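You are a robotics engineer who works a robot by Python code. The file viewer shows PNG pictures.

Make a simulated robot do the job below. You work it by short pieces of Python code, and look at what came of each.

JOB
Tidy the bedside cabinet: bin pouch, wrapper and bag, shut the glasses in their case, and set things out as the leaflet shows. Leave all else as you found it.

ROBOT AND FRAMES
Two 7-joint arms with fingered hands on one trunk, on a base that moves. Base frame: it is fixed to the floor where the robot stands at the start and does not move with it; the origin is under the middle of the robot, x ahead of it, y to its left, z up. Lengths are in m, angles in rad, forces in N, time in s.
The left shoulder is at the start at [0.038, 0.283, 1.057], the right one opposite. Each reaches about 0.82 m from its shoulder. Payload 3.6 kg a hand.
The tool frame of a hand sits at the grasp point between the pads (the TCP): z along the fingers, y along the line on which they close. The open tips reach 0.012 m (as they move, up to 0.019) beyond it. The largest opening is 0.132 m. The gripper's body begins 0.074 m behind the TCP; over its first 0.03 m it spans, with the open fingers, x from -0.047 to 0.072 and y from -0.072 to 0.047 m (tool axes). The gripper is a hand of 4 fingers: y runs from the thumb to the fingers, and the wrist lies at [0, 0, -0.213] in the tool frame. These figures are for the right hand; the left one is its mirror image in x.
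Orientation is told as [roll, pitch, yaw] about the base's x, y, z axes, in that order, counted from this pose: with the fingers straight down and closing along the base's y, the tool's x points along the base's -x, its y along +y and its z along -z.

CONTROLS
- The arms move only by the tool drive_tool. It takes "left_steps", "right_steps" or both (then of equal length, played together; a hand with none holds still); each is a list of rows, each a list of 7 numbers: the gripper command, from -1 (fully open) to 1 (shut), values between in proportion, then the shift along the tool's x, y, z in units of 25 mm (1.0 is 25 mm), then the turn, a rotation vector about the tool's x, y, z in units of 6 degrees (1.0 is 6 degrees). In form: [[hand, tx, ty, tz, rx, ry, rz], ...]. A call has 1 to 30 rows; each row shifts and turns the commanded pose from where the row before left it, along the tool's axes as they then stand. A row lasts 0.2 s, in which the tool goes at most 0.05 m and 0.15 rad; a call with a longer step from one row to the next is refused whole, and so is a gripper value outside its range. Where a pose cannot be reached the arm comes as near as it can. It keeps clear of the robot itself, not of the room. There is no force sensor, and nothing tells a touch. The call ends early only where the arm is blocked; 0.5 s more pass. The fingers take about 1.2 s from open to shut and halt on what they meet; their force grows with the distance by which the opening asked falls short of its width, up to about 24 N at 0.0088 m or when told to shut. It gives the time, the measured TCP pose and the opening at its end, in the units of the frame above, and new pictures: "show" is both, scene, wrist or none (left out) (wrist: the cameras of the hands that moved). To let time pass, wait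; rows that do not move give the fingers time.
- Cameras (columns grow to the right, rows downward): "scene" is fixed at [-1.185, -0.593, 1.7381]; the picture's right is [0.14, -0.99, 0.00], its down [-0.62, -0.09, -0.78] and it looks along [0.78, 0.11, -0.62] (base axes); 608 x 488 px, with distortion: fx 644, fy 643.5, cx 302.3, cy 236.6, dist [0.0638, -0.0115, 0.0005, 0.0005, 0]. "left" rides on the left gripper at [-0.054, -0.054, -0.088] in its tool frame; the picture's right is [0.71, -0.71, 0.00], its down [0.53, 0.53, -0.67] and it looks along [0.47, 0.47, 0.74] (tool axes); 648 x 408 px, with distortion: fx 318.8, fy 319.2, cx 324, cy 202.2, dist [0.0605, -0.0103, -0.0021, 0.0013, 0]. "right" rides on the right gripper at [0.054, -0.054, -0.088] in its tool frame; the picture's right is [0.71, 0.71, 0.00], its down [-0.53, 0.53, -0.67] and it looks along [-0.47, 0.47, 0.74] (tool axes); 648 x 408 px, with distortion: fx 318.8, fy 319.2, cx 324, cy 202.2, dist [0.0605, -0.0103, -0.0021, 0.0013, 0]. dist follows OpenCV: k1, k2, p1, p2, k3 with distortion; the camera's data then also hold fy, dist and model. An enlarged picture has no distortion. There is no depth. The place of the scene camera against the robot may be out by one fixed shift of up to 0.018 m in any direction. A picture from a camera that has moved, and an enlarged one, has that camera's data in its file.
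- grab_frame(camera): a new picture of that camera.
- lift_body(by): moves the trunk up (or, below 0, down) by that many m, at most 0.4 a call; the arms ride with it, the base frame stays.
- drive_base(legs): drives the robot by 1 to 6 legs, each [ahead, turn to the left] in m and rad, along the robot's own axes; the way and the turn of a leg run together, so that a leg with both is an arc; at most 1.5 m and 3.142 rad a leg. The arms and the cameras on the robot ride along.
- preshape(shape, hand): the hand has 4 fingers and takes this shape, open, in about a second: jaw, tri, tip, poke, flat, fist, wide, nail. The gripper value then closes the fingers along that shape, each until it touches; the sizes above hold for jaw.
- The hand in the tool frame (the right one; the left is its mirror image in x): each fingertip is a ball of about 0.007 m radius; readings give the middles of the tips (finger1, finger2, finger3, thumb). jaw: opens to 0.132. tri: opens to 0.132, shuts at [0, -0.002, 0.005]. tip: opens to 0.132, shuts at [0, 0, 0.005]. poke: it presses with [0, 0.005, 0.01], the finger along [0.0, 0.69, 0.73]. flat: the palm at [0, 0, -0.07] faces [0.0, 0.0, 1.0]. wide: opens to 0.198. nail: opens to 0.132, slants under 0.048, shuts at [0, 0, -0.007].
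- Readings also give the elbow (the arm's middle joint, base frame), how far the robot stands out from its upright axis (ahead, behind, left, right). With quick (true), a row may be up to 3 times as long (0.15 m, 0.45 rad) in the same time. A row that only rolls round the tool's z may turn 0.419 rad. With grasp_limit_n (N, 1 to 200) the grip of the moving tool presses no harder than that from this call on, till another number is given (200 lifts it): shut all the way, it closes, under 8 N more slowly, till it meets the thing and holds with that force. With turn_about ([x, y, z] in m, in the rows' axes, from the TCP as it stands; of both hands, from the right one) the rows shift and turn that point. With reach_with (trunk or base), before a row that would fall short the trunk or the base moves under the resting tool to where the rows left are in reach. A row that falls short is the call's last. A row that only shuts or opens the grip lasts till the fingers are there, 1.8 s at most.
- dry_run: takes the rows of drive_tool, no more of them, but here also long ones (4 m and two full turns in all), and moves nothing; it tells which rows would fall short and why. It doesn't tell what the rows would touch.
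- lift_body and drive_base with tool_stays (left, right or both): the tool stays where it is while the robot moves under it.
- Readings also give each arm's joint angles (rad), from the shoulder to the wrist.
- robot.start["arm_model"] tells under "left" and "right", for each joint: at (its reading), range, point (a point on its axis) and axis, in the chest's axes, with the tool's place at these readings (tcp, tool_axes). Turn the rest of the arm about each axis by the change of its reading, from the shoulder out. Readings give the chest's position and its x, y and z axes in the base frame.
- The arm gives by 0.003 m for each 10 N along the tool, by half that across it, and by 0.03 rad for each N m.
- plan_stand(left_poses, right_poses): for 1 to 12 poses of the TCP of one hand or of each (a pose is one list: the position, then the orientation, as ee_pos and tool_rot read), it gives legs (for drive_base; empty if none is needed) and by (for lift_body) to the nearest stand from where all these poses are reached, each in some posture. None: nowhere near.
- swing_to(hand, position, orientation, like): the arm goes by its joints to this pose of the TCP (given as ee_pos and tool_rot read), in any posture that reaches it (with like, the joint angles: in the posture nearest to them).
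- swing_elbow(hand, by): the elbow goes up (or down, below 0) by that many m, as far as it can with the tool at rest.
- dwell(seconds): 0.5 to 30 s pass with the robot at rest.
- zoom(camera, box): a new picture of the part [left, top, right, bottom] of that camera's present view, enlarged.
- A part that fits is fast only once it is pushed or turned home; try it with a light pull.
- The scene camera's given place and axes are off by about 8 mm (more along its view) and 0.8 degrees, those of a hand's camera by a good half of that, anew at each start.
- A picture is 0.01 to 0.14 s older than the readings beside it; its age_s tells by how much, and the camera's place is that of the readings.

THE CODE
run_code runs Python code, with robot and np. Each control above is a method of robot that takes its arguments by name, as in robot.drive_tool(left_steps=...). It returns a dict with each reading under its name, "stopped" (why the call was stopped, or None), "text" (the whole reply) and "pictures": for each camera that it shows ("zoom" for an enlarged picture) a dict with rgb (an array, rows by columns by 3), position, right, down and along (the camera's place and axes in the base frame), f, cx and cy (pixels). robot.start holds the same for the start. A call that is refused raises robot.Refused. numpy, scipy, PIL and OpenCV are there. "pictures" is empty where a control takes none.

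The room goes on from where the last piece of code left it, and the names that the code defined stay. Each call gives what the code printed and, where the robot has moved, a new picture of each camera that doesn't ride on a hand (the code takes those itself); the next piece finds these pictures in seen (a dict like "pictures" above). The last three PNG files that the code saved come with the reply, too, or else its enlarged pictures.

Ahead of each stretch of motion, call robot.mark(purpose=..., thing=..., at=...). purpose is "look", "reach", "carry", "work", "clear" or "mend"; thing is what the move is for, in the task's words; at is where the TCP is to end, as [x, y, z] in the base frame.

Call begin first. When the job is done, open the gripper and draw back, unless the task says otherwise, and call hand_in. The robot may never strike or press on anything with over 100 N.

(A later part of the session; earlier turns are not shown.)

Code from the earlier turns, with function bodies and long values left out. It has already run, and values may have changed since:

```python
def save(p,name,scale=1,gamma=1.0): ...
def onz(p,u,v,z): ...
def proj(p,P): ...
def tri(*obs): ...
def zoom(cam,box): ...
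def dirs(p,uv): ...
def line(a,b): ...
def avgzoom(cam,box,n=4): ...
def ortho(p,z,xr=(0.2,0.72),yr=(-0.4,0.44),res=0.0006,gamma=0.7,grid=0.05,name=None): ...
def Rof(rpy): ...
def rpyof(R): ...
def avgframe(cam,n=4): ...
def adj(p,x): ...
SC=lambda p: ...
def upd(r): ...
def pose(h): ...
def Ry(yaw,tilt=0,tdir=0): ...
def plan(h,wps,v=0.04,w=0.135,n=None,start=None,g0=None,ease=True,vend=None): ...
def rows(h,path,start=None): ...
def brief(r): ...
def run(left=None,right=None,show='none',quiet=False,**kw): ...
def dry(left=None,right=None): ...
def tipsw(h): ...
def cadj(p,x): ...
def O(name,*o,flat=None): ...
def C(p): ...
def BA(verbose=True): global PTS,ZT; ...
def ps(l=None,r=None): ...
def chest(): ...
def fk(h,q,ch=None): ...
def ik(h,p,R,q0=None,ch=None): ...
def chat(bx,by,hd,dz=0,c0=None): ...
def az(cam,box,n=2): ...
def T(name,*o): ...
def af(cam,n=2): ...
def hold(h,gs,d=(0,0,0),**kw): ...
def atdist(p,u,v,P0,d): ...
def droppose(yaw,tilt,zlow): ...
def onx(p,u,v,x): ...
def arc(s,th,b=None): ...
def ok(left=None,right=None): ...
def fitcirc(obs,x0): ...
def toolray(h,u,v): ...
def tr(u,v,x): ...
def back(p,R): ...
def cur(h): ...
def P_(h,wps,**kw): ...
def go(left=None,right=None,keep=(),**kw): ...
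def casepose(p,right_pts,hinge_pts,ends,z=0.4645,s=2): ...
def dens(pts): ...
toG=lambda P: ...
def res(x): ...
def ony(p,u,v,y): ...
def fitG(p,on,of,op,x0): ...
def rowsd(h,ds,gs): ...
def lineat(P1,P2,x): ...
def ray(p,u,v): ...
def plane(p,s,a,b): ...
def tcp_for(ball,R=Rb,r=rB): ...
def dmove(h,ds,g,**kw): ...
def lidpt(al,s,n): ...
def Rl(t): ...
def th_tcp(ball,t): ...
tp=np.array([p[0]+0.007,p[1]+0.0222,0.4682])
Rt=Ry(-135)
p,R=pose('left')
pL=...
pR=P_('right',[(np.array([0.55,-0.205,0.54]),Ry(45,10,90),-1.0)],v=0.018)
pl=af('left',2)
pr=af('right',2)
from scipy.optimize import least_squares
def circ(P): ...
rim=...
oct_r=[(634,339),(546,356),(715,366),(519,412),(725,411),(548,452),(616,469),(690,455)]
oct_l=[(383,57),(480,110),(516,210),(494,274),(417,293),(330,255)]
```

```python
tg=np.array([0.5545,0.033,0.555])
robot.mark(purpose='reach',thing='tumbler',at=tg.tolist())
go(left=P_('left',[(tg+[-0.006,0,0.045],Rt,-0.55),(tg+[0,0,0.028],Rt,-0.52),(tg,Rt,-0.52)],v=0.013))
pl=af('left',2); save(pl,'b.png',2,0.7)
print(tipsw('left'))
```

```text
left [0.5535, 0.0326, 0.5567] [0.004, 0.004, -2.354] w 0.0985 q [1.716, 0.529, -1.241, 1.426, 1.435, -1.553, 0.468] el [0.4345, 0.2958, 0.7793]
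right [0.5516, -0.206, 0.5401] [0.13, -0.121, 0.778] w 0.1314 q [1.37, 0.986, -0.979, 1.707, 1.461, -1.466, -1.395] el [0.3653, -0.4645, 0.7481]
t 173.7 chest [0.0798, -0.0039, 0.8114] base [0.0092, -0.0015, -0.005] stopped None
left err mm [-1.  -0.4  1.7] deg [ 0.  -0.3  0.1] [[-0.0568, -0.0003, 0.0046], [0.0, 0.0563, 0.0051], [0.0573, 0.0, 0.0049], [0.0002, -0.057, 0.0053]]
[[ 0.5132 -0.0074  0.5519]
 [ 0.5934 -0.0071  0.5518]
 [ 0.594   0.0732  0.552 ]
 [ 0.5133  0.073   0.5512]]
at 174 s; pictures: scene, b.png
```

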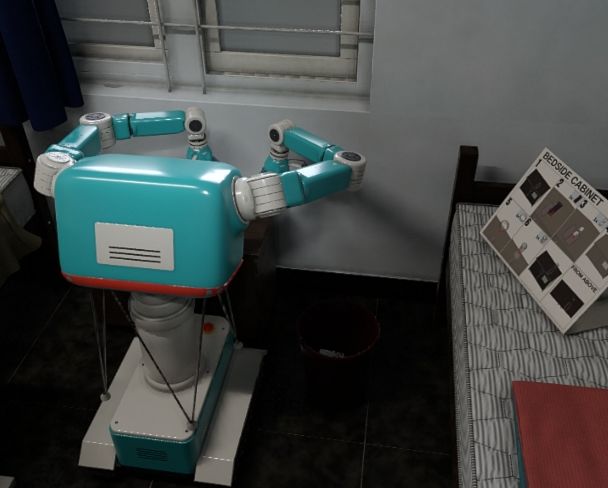

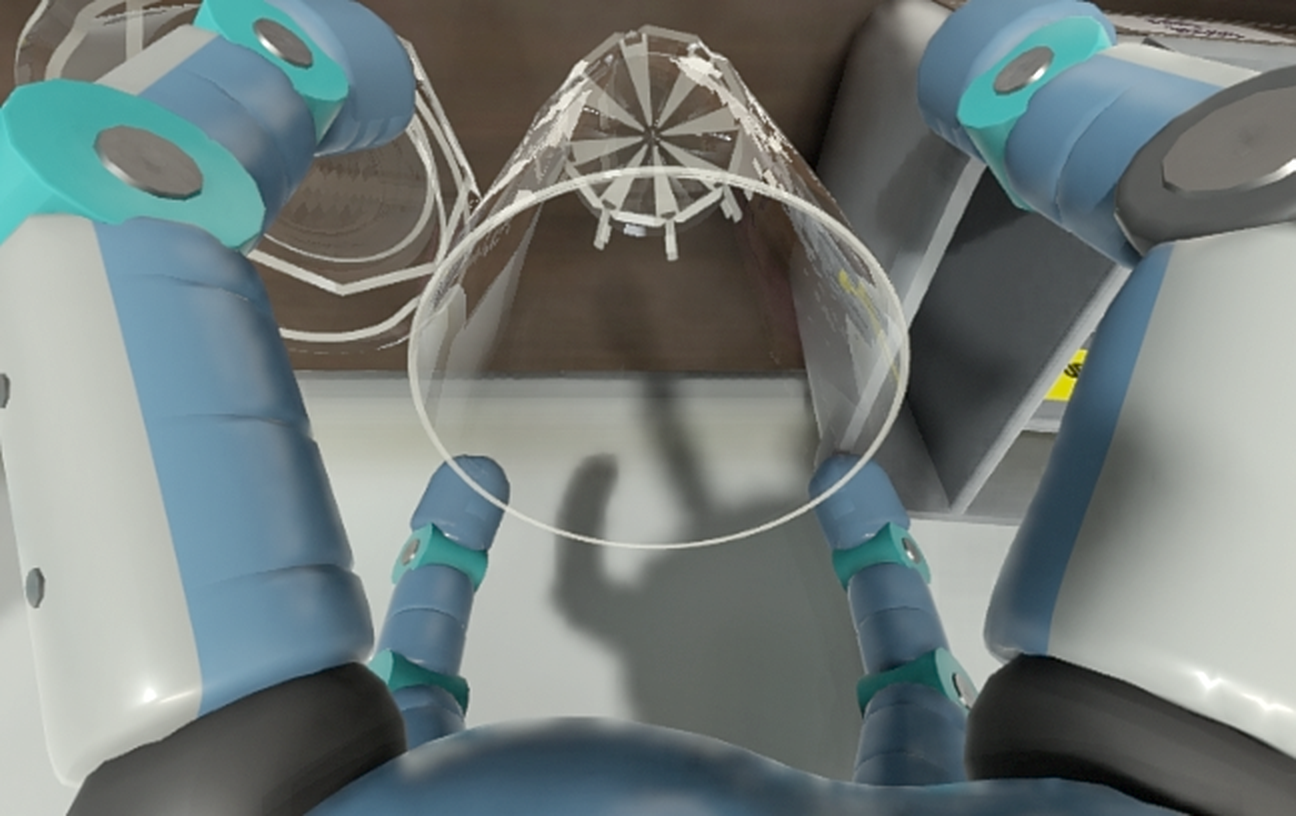

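```python
rim=[(411,360),(450,252),(540,192),(650,171),(780,195),(870,260),(907,360),(870,462),(770,528),(660,546),(540,524),(450,460)]
for z in (0.56,0.564): print(z,circ([onz(C(pl),u/2,v/2,z) for u,v in rim]))
r=hold('left',[-0.35,-0.2,0.0,0.3],d=(0.0002,0,-0.0006),grasp_limit_n=12)
pl=af('left',2); save(pl,'b.png',2,0.7)
print(tipsw('left'))
```

```text
0.56 (array([0.5562, 0.0336, 0.0392]), np.float64(0.0007))
0.564 (array([0.5525, 0.0335, 0.0372]), np.float64(0.0006))
left [0.5545, 0.0337, 0.5534] [-0.001, -0.002, -2.355] w 0.0674 q [1.712, 0.525, -1.241, 1.415, 1.436, -1.553, 0.461] el [0.4335, 0.2969, 0.7796]
right [0.5517, -0.206, 0.5398] [0.13, -0.121, 0.778] w 0.1314 q [1.37, 0.986, -0.979, 1.707, 1.461, -1.468, -1.395] el [0.3653, -0.4645, 0.7481]
t 176.5 chest [0.0802, -0.0039, 0.8113] base [0.0092, -0.0015, -0.005] stopped None
[[-0.04, -0.0003, 0.0046], [-0.0002, 0.0411, 0.0048], [0.0406, 0.0006, 0.005], [0.0006, -0.0397, 0.0043]]
[[0.526  0.0056 0.5489]
 [0.5834 0.0045 0.5486]
 [0.5836 0.062  0.5483]
 [0.5268 0.0622 0.5491]]
at 177 s; pictures: scene, b.png
```

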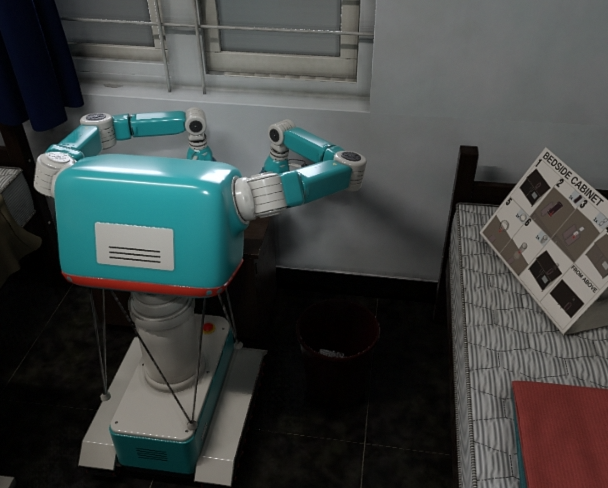

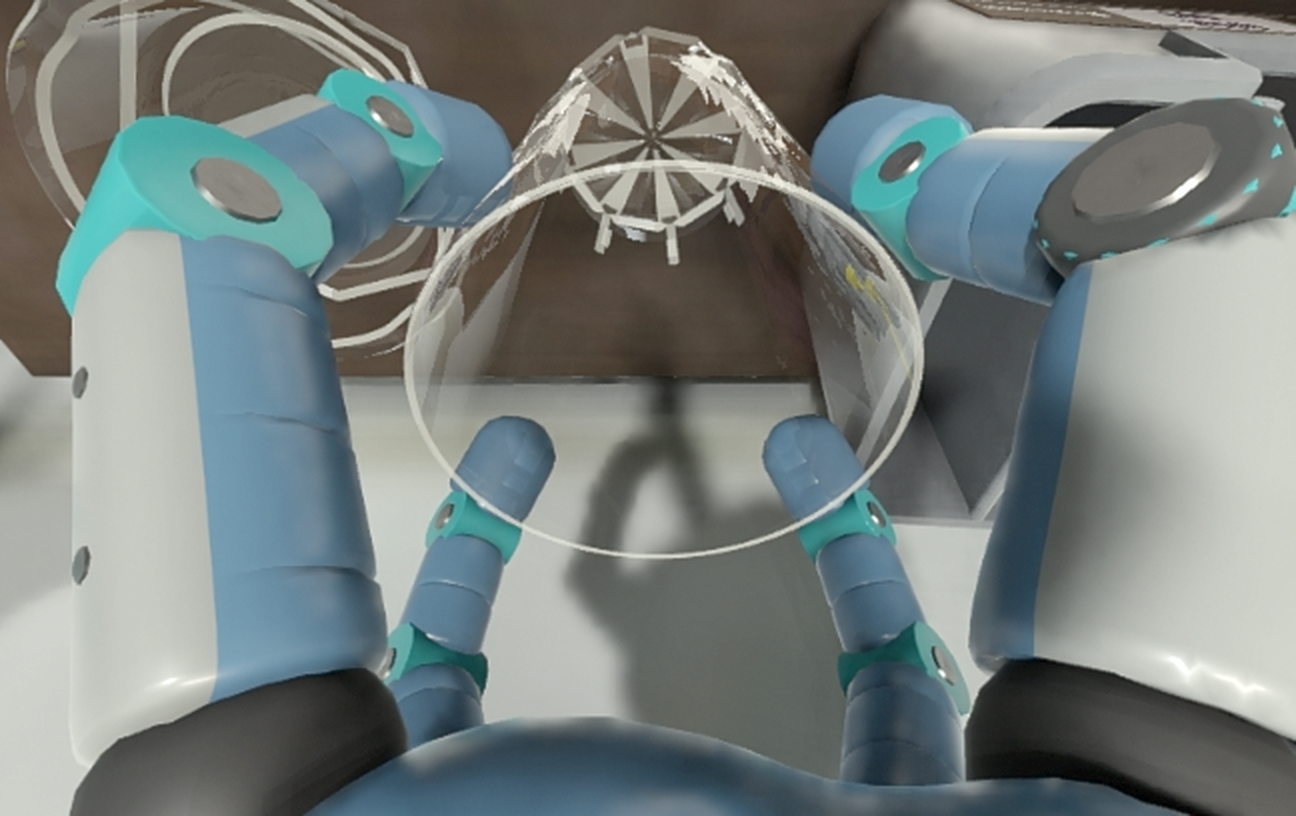

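```python
p,R=pose('left'); ZG=p[2]
wait=np.array([0.45,0.125,0.625]); Rd=Ry(58)
robot.mark(purpose='carry',thing='tumbler',at=wait.tolist())
pL=P_('left',[(p+[-0.001,-0.001,0.025],Rt,0.3),(np.array([0.525,0.03,0.618]),Rt,0.3),(np.array([0.475,0.055,0.628]),Rt,0.3),(wait,Rt,0.3)],v=0.017)
print(len(pL))
pR=P_('right',[(np.array([0.56,-0.125,0.525]),Ry(56,2,90),-1.0)],n=len(pL))
print(len(pR))
go(left=pL,right=pR)
pl=af('left',2); save(pl,'b.png',2,0.7)
pr=af('right',2); save(pr,'a.png',2,0.7)
print(tipsw('left'))
```

```text
14
14
left [0.4498, 0.125, 0.6246] [-0.003, -0.002, -2.354] w 0.0674 q [1.691, 0.918, -1.121, 2.07, 1.595, -1.656, 0.737] el [0.4044, 0.4103, 0.8158]
right [0.5587, -0.1224, 0.524] [0.016, -0.031, 0.978] w 0.1314 q [1.513, 0.709, -1.108, 1.562, 1.333, -1.562, -1.417] el [0.4115, -0.3799, 0.7404]
t 179.9 chest [0.0799, -0.0026, 0.8107] base [0.0092, -0.0015, -0.005] stopped None
left err mm [-0.2  0.  -0.4] deg [0.  0.2 0.1] [[-0.04, -0.0003, 0.0046], [-0.0002, 0.0411, 0.0048], [0.0406, 0.0006, 0.005], [0.0006, -0.0397, 0.0043]]
right err mm [-1.3  2.6 -1. ] deg [-0.  -0.2  0. ] [[0.0726, -0.0003, 0.0052], [0.0008, 0.0735, 0.0053], [-0.073, -0.0003, 0.0059], [-0.0001, -0.0726, 0.0051]]
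[[0.4213 0.0969 0.6201]
 [0.4788 0.0959 0.6197]
 [0.4789 0.1534 0.6195]
 [0.4221 0.1534 0.6204]]
at 180 s; pictures: scene, b.png, a.png
```

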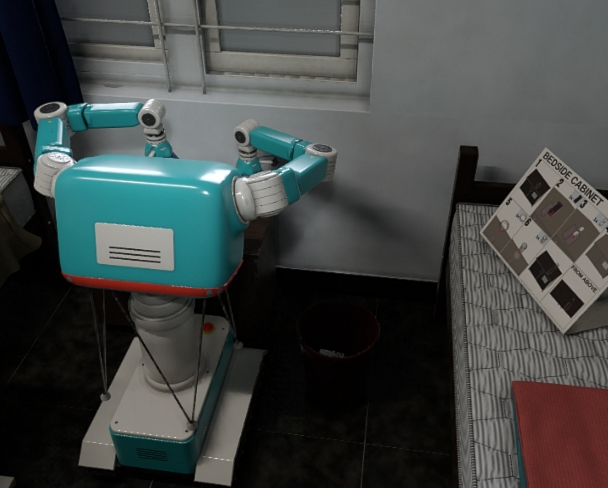

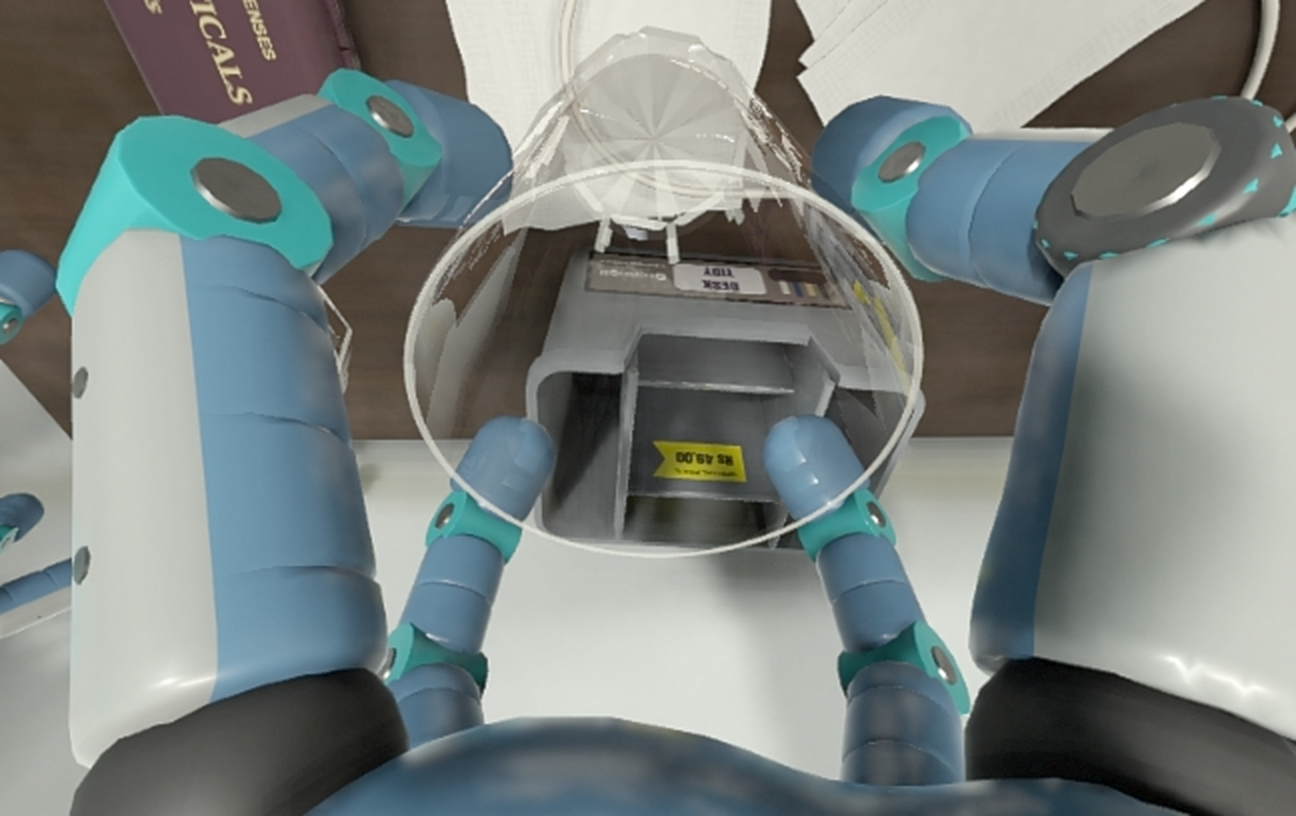

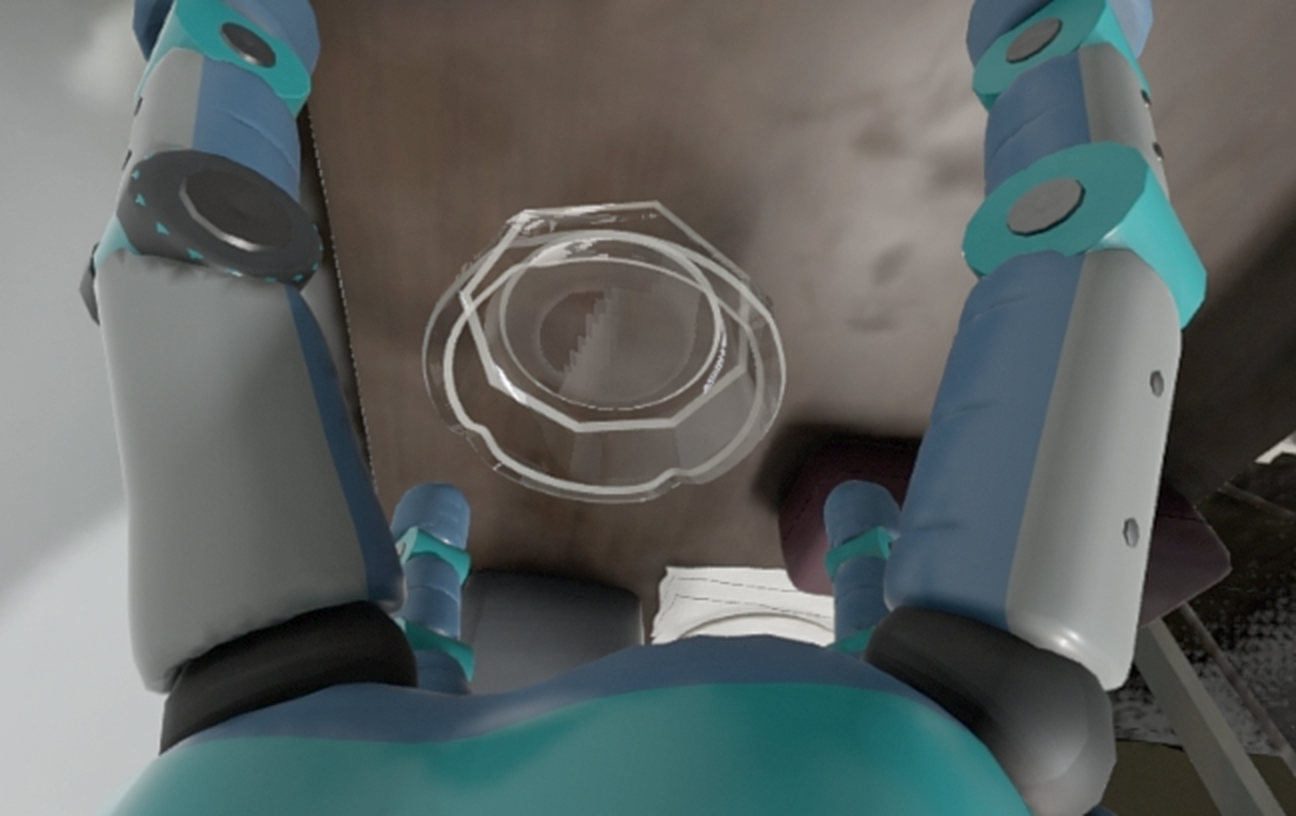

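```python
octv=[(526,210),(658,202),(747,277),(745,372),(676,422),(578,428),(492,378),(463,298)]
Pv=np.array([onz(C(pr),u/2,v/2,0.445) for u,v in octv]); print(Pv.round(4)[:,:2].tolist(),circ(Pv))
rim=[(422,352),(433,305),(450,425),(520,480),(600,502),(660,495),(745,460),(786,372),(775,318)]
for z in (0.468,0.472): print(z,circ([onz(C(pr),u/2,v/2,z) for u,v in rim]))
inner=[(500,312),(530,260),(600,240),(680,258),(720,320),(690,385),(615,408),(535,380)]
for z in (0.448,0.452,0.456): print('inner',z,circ([onz(C(pr),u/2,v/2,z) for u,v in inner]))
print('napkin corner',onz(C(pr),667/2,568/2,0.446),'tidy',onz(C(pr),480/2,572/2,0.445),onz(C(pr),620/2,588/2,0.445))
```

```text
[[0.5896, -0.1068], [0.5542, -0.1164], [0.5231, -0.0982], [0.5125, -0.0617], [0.5302, -0.033], [0.5654, -0.0224], [0.5976, -0.0414], [0.6071, -0.0734]] (array([ 0.5599, -0.0695,  0.0473]), np.float64(0.0007))
0.468 (array([ 0.5593, -0.0649,  0.0544]), np.float64(0.0013))
0.472 (array([ 0.5597, -0.0687,  0.0529]), np.float64(0.0013))
inner 0.448 (array([ 0.5602, -0.0716,  0.0342]), np.float64(0.0013))
inner 0.452 (array([ 0.5604, -0.0748,  0.0334]), np.float64(0.0012))
inner 0.456 (array([ 0.5607, -0.0779,  0.0325]), np.float64(0.0012))
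napkin corner [0.5126 0.0643 0.446 ] tidy [0.6002 0.088  0.445 ] [0.5313 0.089  0.445 ]
at 180 s; pictures: none, as the robot has not moved
```

```python
dg=np.array([0.5605,-0.069,0.468]); Rd=Ry(60)
robot.mark(purpose='reach',thing='glass dish',at=dg.tolist())
go(right=P_('right',[(dg+[0,-0.006,0.046],Rd,-1),(dg+[0,0,0.028],Rd,-1),(dg,Rd,-1)],v=0.014))
pr=af('right',2); save(pr,'a.png',2,0.7)
print(tipsw('right'))
```

```text
left [0.4499, 0.1248, 0.6247] [-0.003, -0.002, -2.354] w 0.0674 q [1.693, 0.918, -1.121, 2.068, 1.595, -1.656, 0.737] el [0.4044, 0.4103, 0.8158]
right [0.5612, -0.0709, 0.4678] [0.004, -0.002, 1.044] w 0.1314 q [1.506, 0.503, -1.187, 1.356, 1.244, -1.497, -1.478] el [0.415, -0.3198, 0.7151]
t 182.2 chest [0.0799, -0.0026, 0.8107] base [0.0092, -0.0015, -0.005] stopped None
right err mm [ 0.7 -1.9 -0.2] deg [ 0.2  0.1 -0.2] [[0.0726, -0.0003, 0.0052], [0.0008, 0.0735, 0.0053], [-0.073, -0.0003, 0.0059], [-0.0001, -0.0726, 0.0051]]
[[ 0.5249 -0.1338  0.4625]
 [ 0.4972 -0.0346  0.4628]
 [ 0.5981 -0.0079  0.462 ]
 [ 0.624  -0.1073  0.4624]]
at 182 s; pictures: scene, a.png
```

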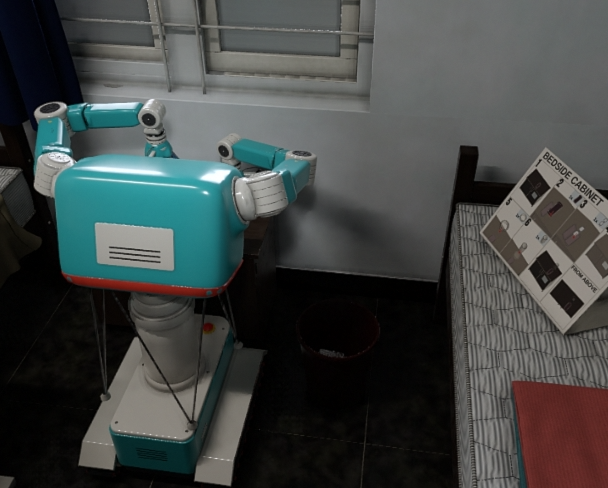

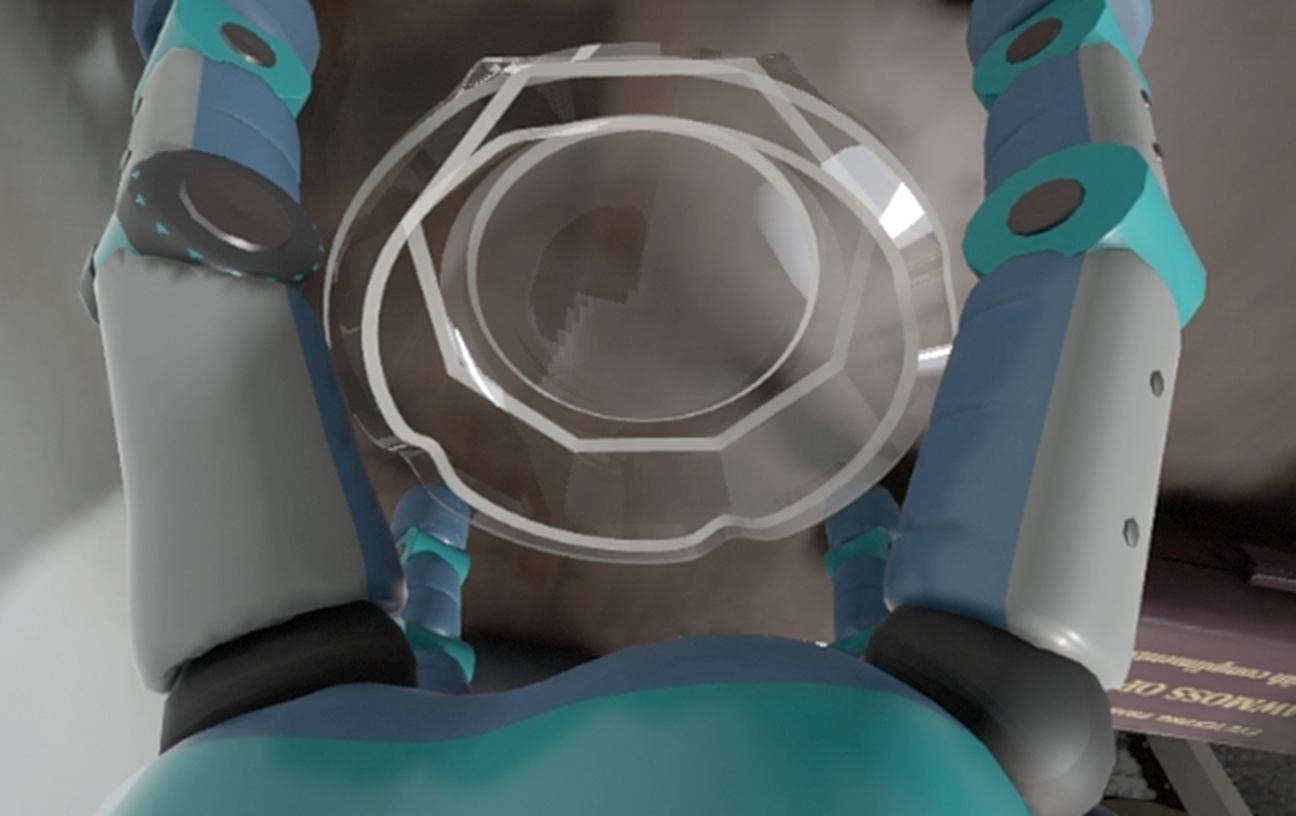

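```python
r=hold('right',[-0.8,-0.65,-0.45,-0.1],d=(0,0.0004,0),grasp_limit_n=14)
pr=af('right',2); save(pr,'a.png',2,0.7)
tw=tipsw('right'); print(tw,tw.mean(0))
print(robot.dry_run(right_steps=rowsd('right',[(0,0,0.008),(0,0.033,0),(0,0.034,0),(0,0,-0.008)],[-0.1]*4))['text'])
```

```text
left [0.4501, 0.1248, 0.6246] [-0.003, -0.002, -2.354] w 0.0674 q [1.693, 0.918, -1.121, 2.068, 1.595, -1.656, 0.737] el [0.4044, 0.4103, 0.8158]
right [0.5602, -0.0709, 0.4687] [0.002, -0.002, 1.044] w 0.0912 q [1.506, 0.503, -1.187, 1.36, 1.244, -1.499, -1.475] el [0.415, -0.3198, 0.7151]
t 185.2 chest [0.0801, -0.0026, 0.8106] base [0.0092, -0.0015, -0.005] stopped None
[[0.0494, 0.0003, 0.0047], [-0.0002, 0.0528, 0.0046], [-0.0533, 0.0002, 0.0045], [0.0004, -0.0536, 0.0052]]
[[ 0.5351 -0.1134  0.4639]
 [ 0.5147 -0.0442  0.4642]
 [ 0.5868 -0.0247  0.4643]
 [ 0.6063 -0.0982  0.4634]] [ 0.5607 -0.0701  0.464 ]
every row is in reach
right fingertips at the last pose, as now bent (base frame): [[0.536, -0.045, 0.464], [0.516, 0.024, 0.464], [0.588, 0.045, 0.464], [0.608, -0.029, 0.464]]
at 185 s; pictures: scene, a.png
```

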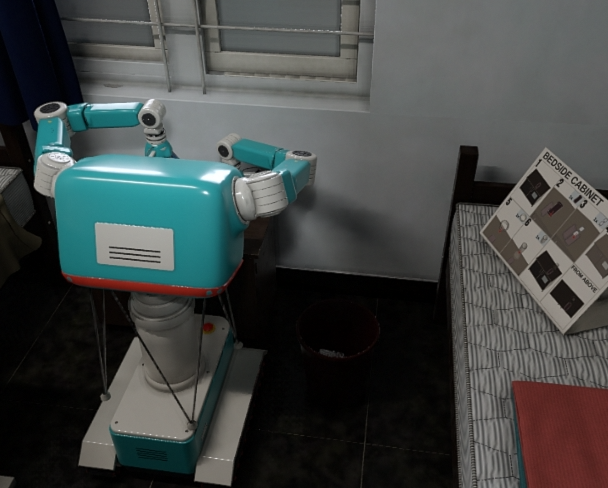

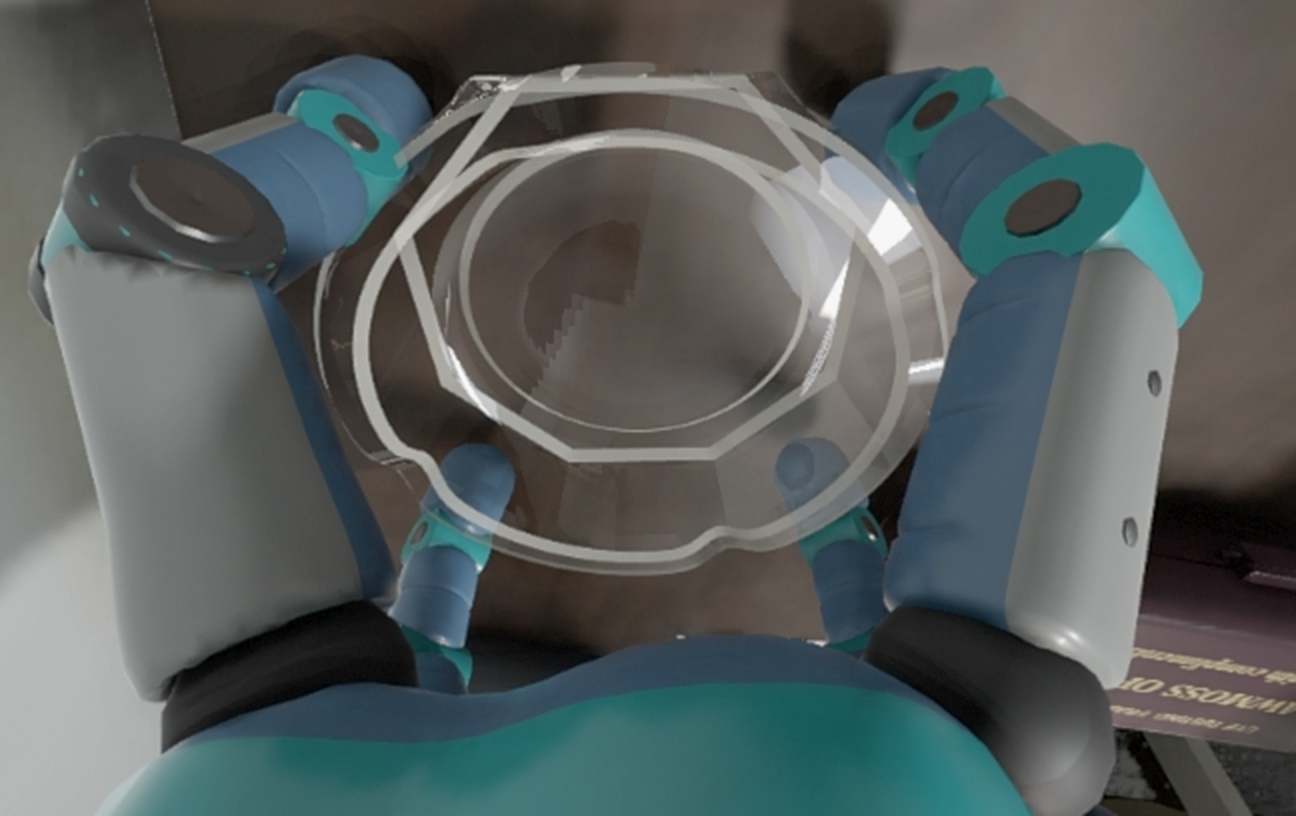

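```python
p,R=pose('right')
td=np.array([p[0]-0.003,p[1]+0.067,p[2]-0.0005])
robot.mark(purpose='carry',thing='glass dish',at=td.tolist())
go(right=P_('right',[(p+[0,0.003,0.010],Rd,-0.1),(p+[-0.0015,0.033,0.013],Rd,-0.1),(td+[0,-0.003,0.010],Rd,-0.1),(td+[0,0,0.004],Rd,-0.1),(td,Rd,-0.1)],v=0.011))
pr=af('right',2); save(pr,'a.png',2,0.7)
tw=tipsw('right'); print(tw,tw.mean(0))
```

```text
left [0.4499, 0.1247, 0.6251] [-0.003, -0.002, -2.355] w 0.0674 q [1.693, 0.918, -1.121, 2.068, 1.595, -1.656, 0.737] el [0.4044, 0.4103, 0.8158]
right [0.5571, -0.0013, 0.4696] [-0.001, 0.005, 1.046] w 0.0911 q [1.581, 0.302, -1.215, 1.157, 1.244, -1.494, -1.457] el [0.4188, -0.2518, 0.7172]
t 187.5 chest [0.0799, -0.0026, 0.8111] base [0.0092, -0.0015, -0.005] stopped None
right err mm [-0.1  2.6  1.4] deg [-0.3  0.1 -0.1] [[0.0494, 0.0003, 0.0047], [-0.0002, 0.0528, 0.0046], [-0.0533, 0.0002, 0.0045], [0.0004, -0.0536, 0.0052]]
[[ 0.5321 -0.0439  0.4651]
 [ 0.5115  0.0253  0.4649]
 [ 0.5836  0.0449  0.4648]
 [ 0.6033 -0.0285  0.4645]] [ 0.5576 -0.0006  0.4648]
at 188 s; pictures: scene, a.png
```

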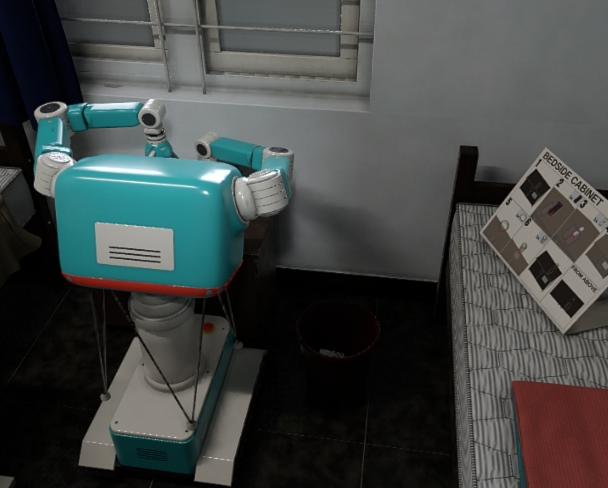

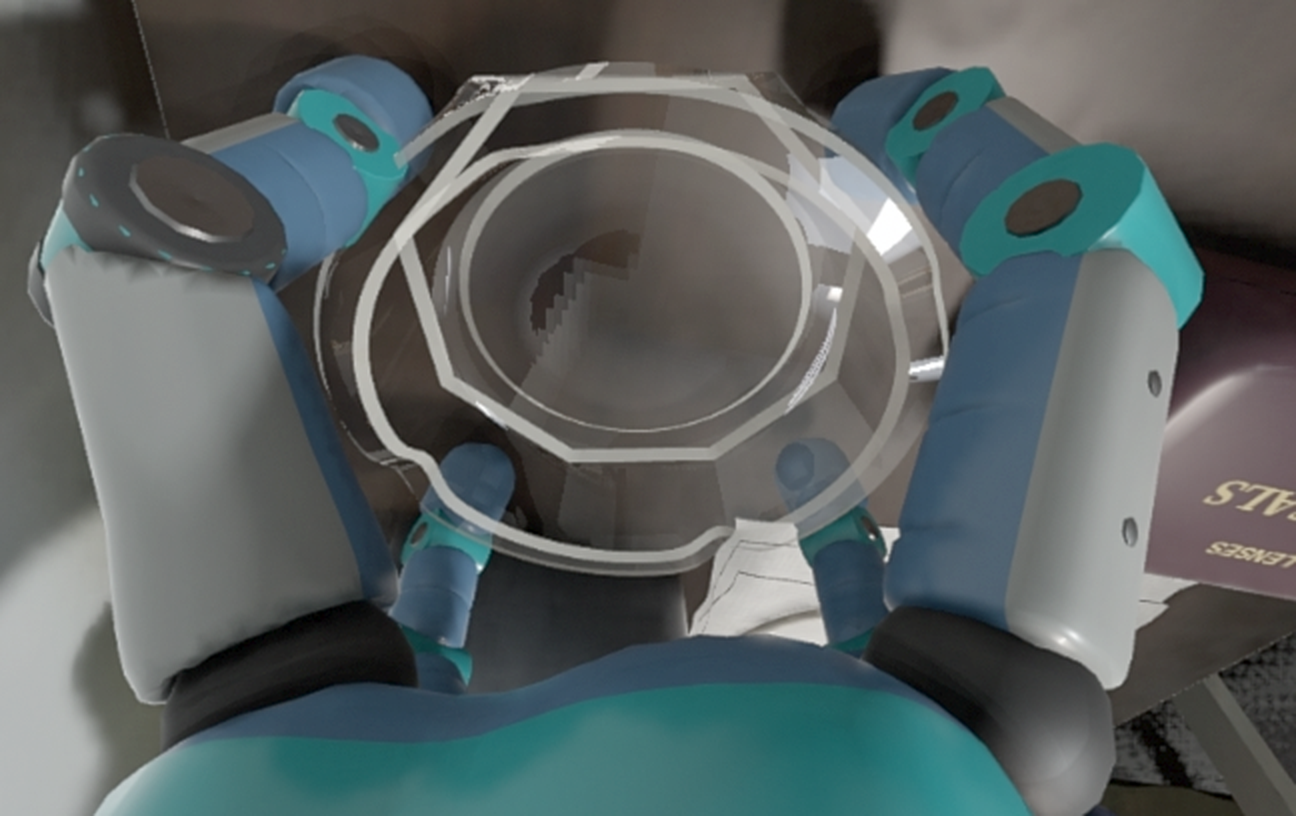

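```python
r=dmove('right',[(0,-0.0018,-0.0013)],-0.1)
robot.mark(purpose='clear',thing='glass dish',at=[0.55,-0.2,0.535])
r=hold('right',[-0.7,-0.9,-0.92])
p,R=pose('right')
go(right=P_('right',[(p+[0,0,0.03],Rd,-0.92),(p+[0,-0.012,0.05],Ry(58),-0.92),(np.array([0.555,-0.08,0.53]),Ry(53,4,90),-0.92)],v=0.02))
hov=np.array([0.558,-0.001,0.60])
robot.mark(purpose='carry',thing='tumbler',at=hov.tolist())
pL=P_('left',[(np.array([0.47,0.06,0.627]),Rt,0.3),(np.array([0.53,0.008,0.622]),Rt,0.3),(hov+[-0.003,0,0.008],Rt,0.3),(hov,Rt,0.3)],v=0.016)
pR=P_('right',[(np.array([0.55,-0.2,0.535]),Ry(45,14,90),-0.92)],v=0.022)
print(len(pL),len(pR))
go(left=pL,right=pR)
pl=af('left',2); save(pl,'b.png',2,0.7)
pr=az('right',(230,170,420,330),2); save(pr,'a.png',2,0.7)
```

```text
right [0.5582, -0.0034, 0.4675] [[0.0494, 0.0003, 0.0047], [-0.0002, 0.0528, 0.0046], [-0.0533, 0.0002, 0.0045], [0.0004, -0.0536, 0.0052]] None []
left [0.4498, 0.1247, 0.6251] [-0.003, -0.002, -2.354] w 0.0674 q [1.691, 0.918, -1.121, 2.068, 1.595, -1.656, 0.737] el [0.4044, 0.4103, 0.8158]
right [0.5583, -0.0035, 0.467] [-0.002, 0.003, 1.045] w 0.1248 q [1.576, 0.305, -1.216, 1.159, 1.241, -1.489, -1.459] el [0.4183, -0.253, 0.715]
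t 191.5 chest [0.0798, -0.0026, 0.8111] base [0.0092, -0.0015, -0.005] stopped None
[[0.0693, 0.0004, 0.0051], [-0.0003, 0.0697, 0.0048], [-0.0703, -0.0003, 0.0047], [0.0002, -0.0706, 0.0048]]
left [0.4498, 0.1248, 0.625] [-0.003, -0.002, -2.354] w 0.0674 q [1.689, 0.916, -1.122, 2.066, 1.592, -1.655, 0.737] el [0.4066, 0.4111, 0.8154]
right [0.5551, -0.0811, 0.5304] [0.038, -0.056, 0.93] w 0.1248 q [1.536, 0.616, -1.105, 1.515, 1.328, -1.553, -1.328] el [0.4164, -0.3496, 0.7391]
t 193.6 chest [0.0796, -0.0035, 0.8113] base [0.0092, -0.0015, -0.005] stopped None
right err mm [ 0.1 -1.1  0.4] deg [-0.1 -0.2  0.3] [[0.0693, 0.0004, 0.0051], [-0.0003, 0.0697, 0.0048], [-0.0703, -0.0003, 0.0047], [0.0002, -0.0706, 0.0048]]
14 7
left [0.557, -0.0029, 0.6006] [0.001, 0.004, -2.356] w 0.0674 q [1.822, 0.445, -1.222, 1.314, 1.496, -1.609, 0.466] el [0.4337, 0.2576, 0.8097]
right [0.5483, -0.1995, 0.5343] [0.175, -0.171, 0.772] w 0.1248 q [1.306, 0.983, -0.925, 1.719, 1.461, -1.426, -1.414] el [0.356, -0.4709, 0.731]
t 197.6 chest [0.0796, -0.0036, 0.8114] base [0.0092, -0.0015, -0.005] stopped None
left err mm [-1.  -1.9  0.6] deg [ 0.1 -0.2  0. ] [[-0.04, -0.0003, 0.0046], [-0.0002, 0.0411, 0.0048], [0.0406, 0.0006, 0.005], [0.0006, -0.0397, 0.0043]]
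right err mm [-1.7  0.5 -0.7] deg [-0.   0.1  0.1] [[0.0693, 0.0004, 0.0051], [-0.0003, 0.0697, 0.0048], [-0.0703, -0.0003, 0.0047], [0.0002, -0.0706, 0.0048]]
at 198 s; pictures: scene, b.png, a.png
```

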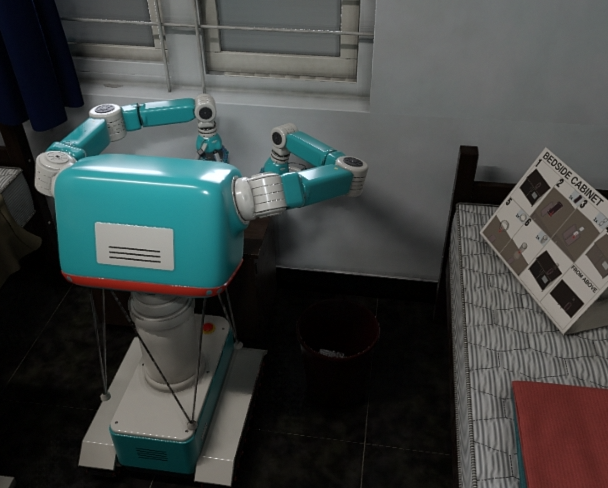

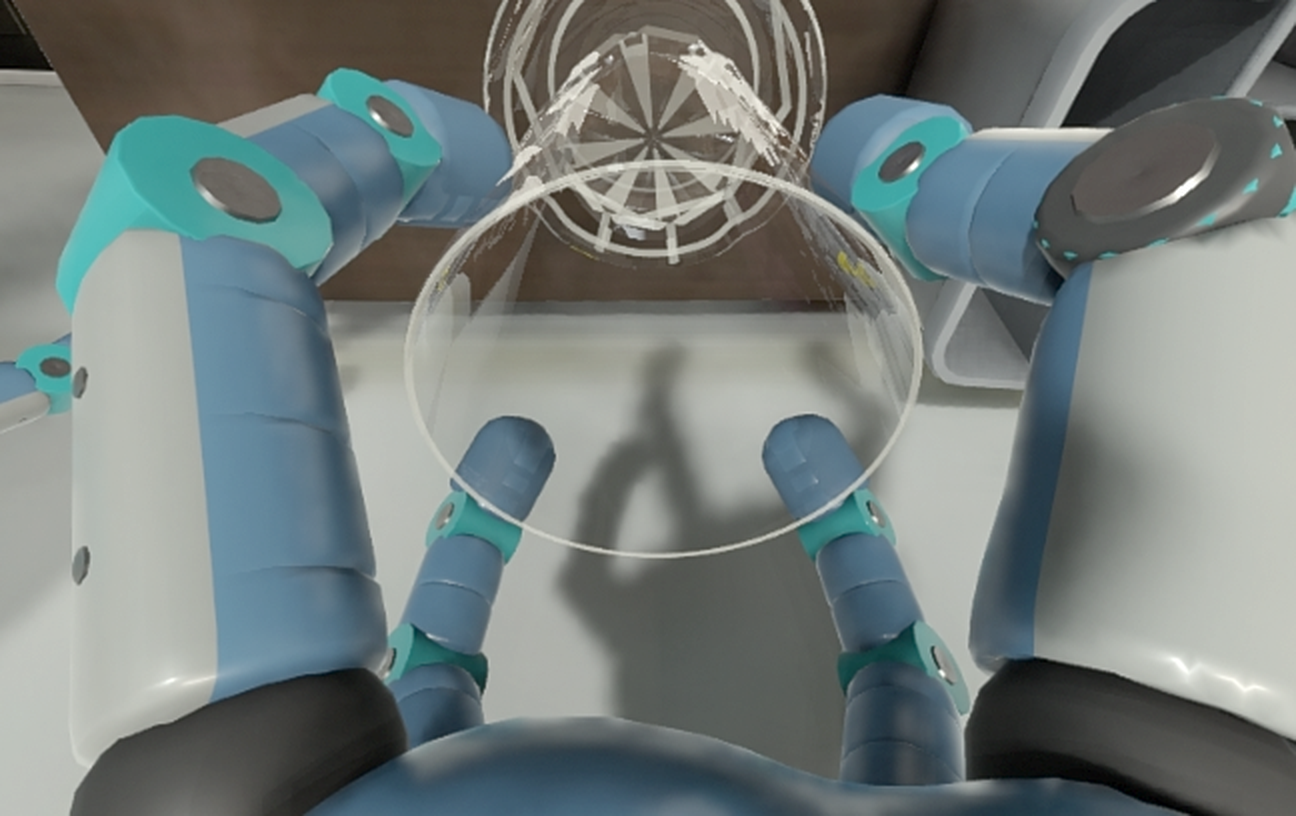

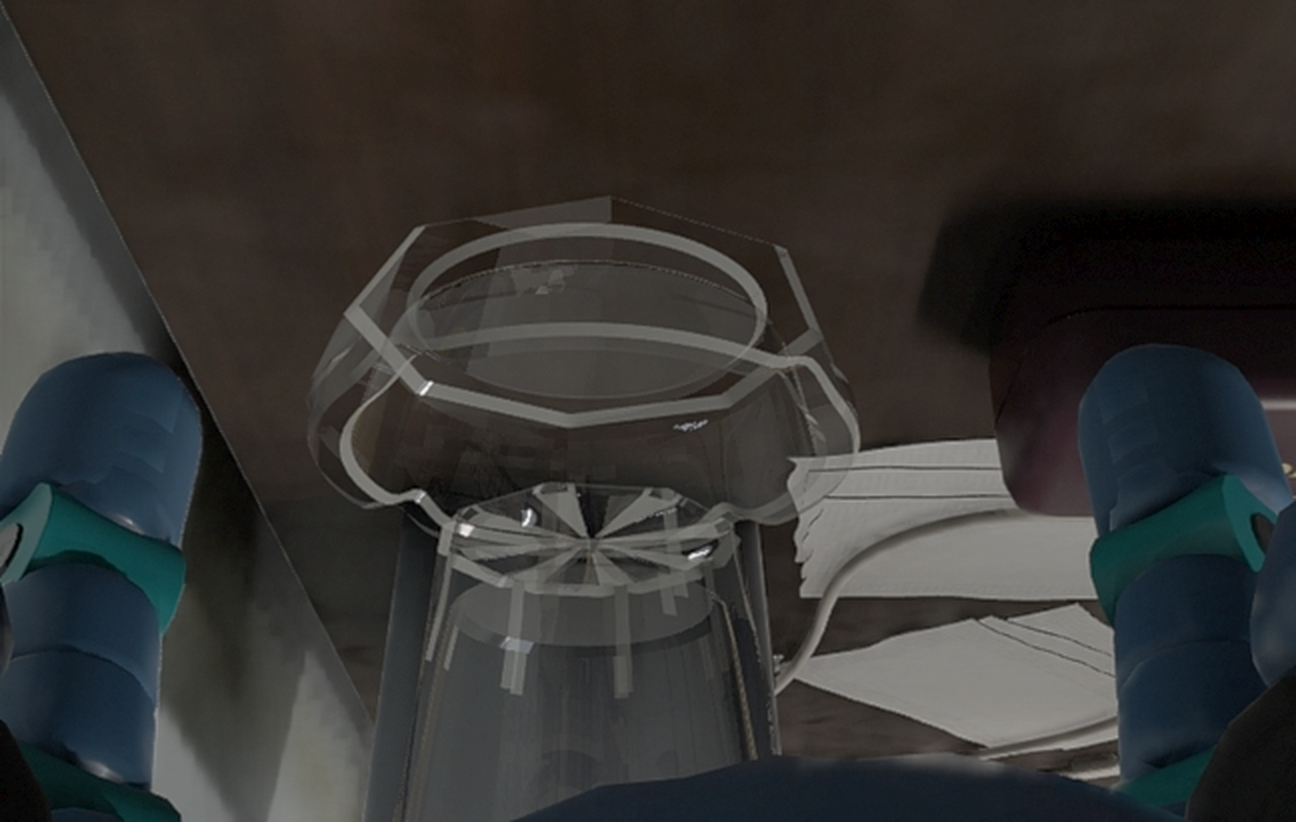

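```python
T('foot',(pl,2,652,139),(pr,2,591,545))
octv=[(611,197),(418,227),(783,247),(345,316),(820,332),(421,394),(570,425),(731,405)]
Pv=np.array([onz(C(pr),u/2,v/2,0.444) for u,v in octv]); print(circ(Pv))
inner=[(408,305),(450,258),(590,229),(720,262),(762,315),(700,375),(580,396),(460,368)]
for z in (0.447,0.449,0.451): print('inner',z,circ([onz(C(pr),u/2,v/2,z) for u,v in inner]))
rim=[(484,80),(495,20),(500,160),(560,240),(650,266),(740,243),(808,165),(827,80),(815,15)]
print('rim L',circ([onz(C(pl),u/2,v/2,0.472) for u,v in rim]))
print('inner L',circ([onz(C(pl),u/2,v/2,0.449) for u,v in [(552,70),(575,8),(738,8),(757,70),(650,188)]]))
print(tipsw('left').mean(0))
```

```text
foot [ 0.5573 -0.0024  0.493 ] [0.0006, 0.0006]
(array([0.5599, 0.0045, 0.0487]), np.float64(0.0006))
inner 0.447 (array([ 0.5597, -0.0035,  0.0346]), np.float64(0.0005))
inner 0.449 (array([ 0.5596, -0.0072,  0.0342]), np.float64(0.0005))
inner 0.451 (array([ 0.5594, -0.011 ,  0.0337]), np.float64(0.0005))
rim L (array([ 0.5581, -0.0014,  0.0527]), np.float64(0.0008))
inner L (array([ 0.5563, -0.0012,  0.0342]), np.float64(0.0003))
[ 0.5575 -0.003   0.5959]
at 198 s; pictures: none, as the robot has not moved
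```

```python
for z in (0.447,0.449,0.451,0.453): print('floor',z,circ([onz(C(pr),u/2,v/2,z) for u,v in [(590,262),(580,396),(415,322),(760,332),(480,275),(700,280),(700,375),(460,368)]]))
tp=np.array([0.5585,-0.0012,0.5625])
robot.mark(purpose='carry',thing='tumbler',at=[0.5585,-0.0012,0.558])
go(left=P_('left',[(tp+[0,0,0.015],Rt,0.3),(tp+[0,0,0.005],Rt,0.3),(tp,Rt,0.3)],v=0.009))
pl=af('left',2); save(pl,'b.png',2,0.7)
pr=az('right',(260,190,360,270),2); save(pr,'a.png',2,0.6)
```

```text
floor 0.447 (array([0.5596, 0.0023, 0.0312]), np.float64(0.0037))
floor 0.449 (array([ 0.5594, -0.0015,  0.0308]), np.float64(0.0036))
floor 0.451 (array([ 0.5593, -0.0053,  0.0304]), np.float64(0.0036))
floor 0.453 (array([ 0.5591, -0.0091,  0.03  ]), np.float64(0.0035))
left [0.5597, -0.0007, 0.5633] [0.001, 0.004, -2.364] w 0.0674 q [1.765, 0.424, -1.248, 1.293, 1.447, -1.559, 0.44] el [0.4311, 0.2631, 0.7842]
right [0.5483, -0.1996, 0.5344] [0.175, -0.171, 0.772] w 0.1248 q [1.306, 0.983, -0.925, 1.719, 1.461, -1.426, -1.414] el [0.356, -0.4709, 0.731]
t 199.3 chest [0.0796, -0.0036, 0.8114] base [0.0092, -0.0015, -0.005] stopped None
left err mm [1.2 0.5 0.8] deg [ 0.1 -0.2 -0.4] [[-0.04, -0.0003, 0.0046], [-0.0002, 0.0411, 0.0048], [0.0406, 0.0006, 0.005], [0.0006, -0.0397, 0.0043]]
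at 199 s; pictures: scene, b.png, a.png
```

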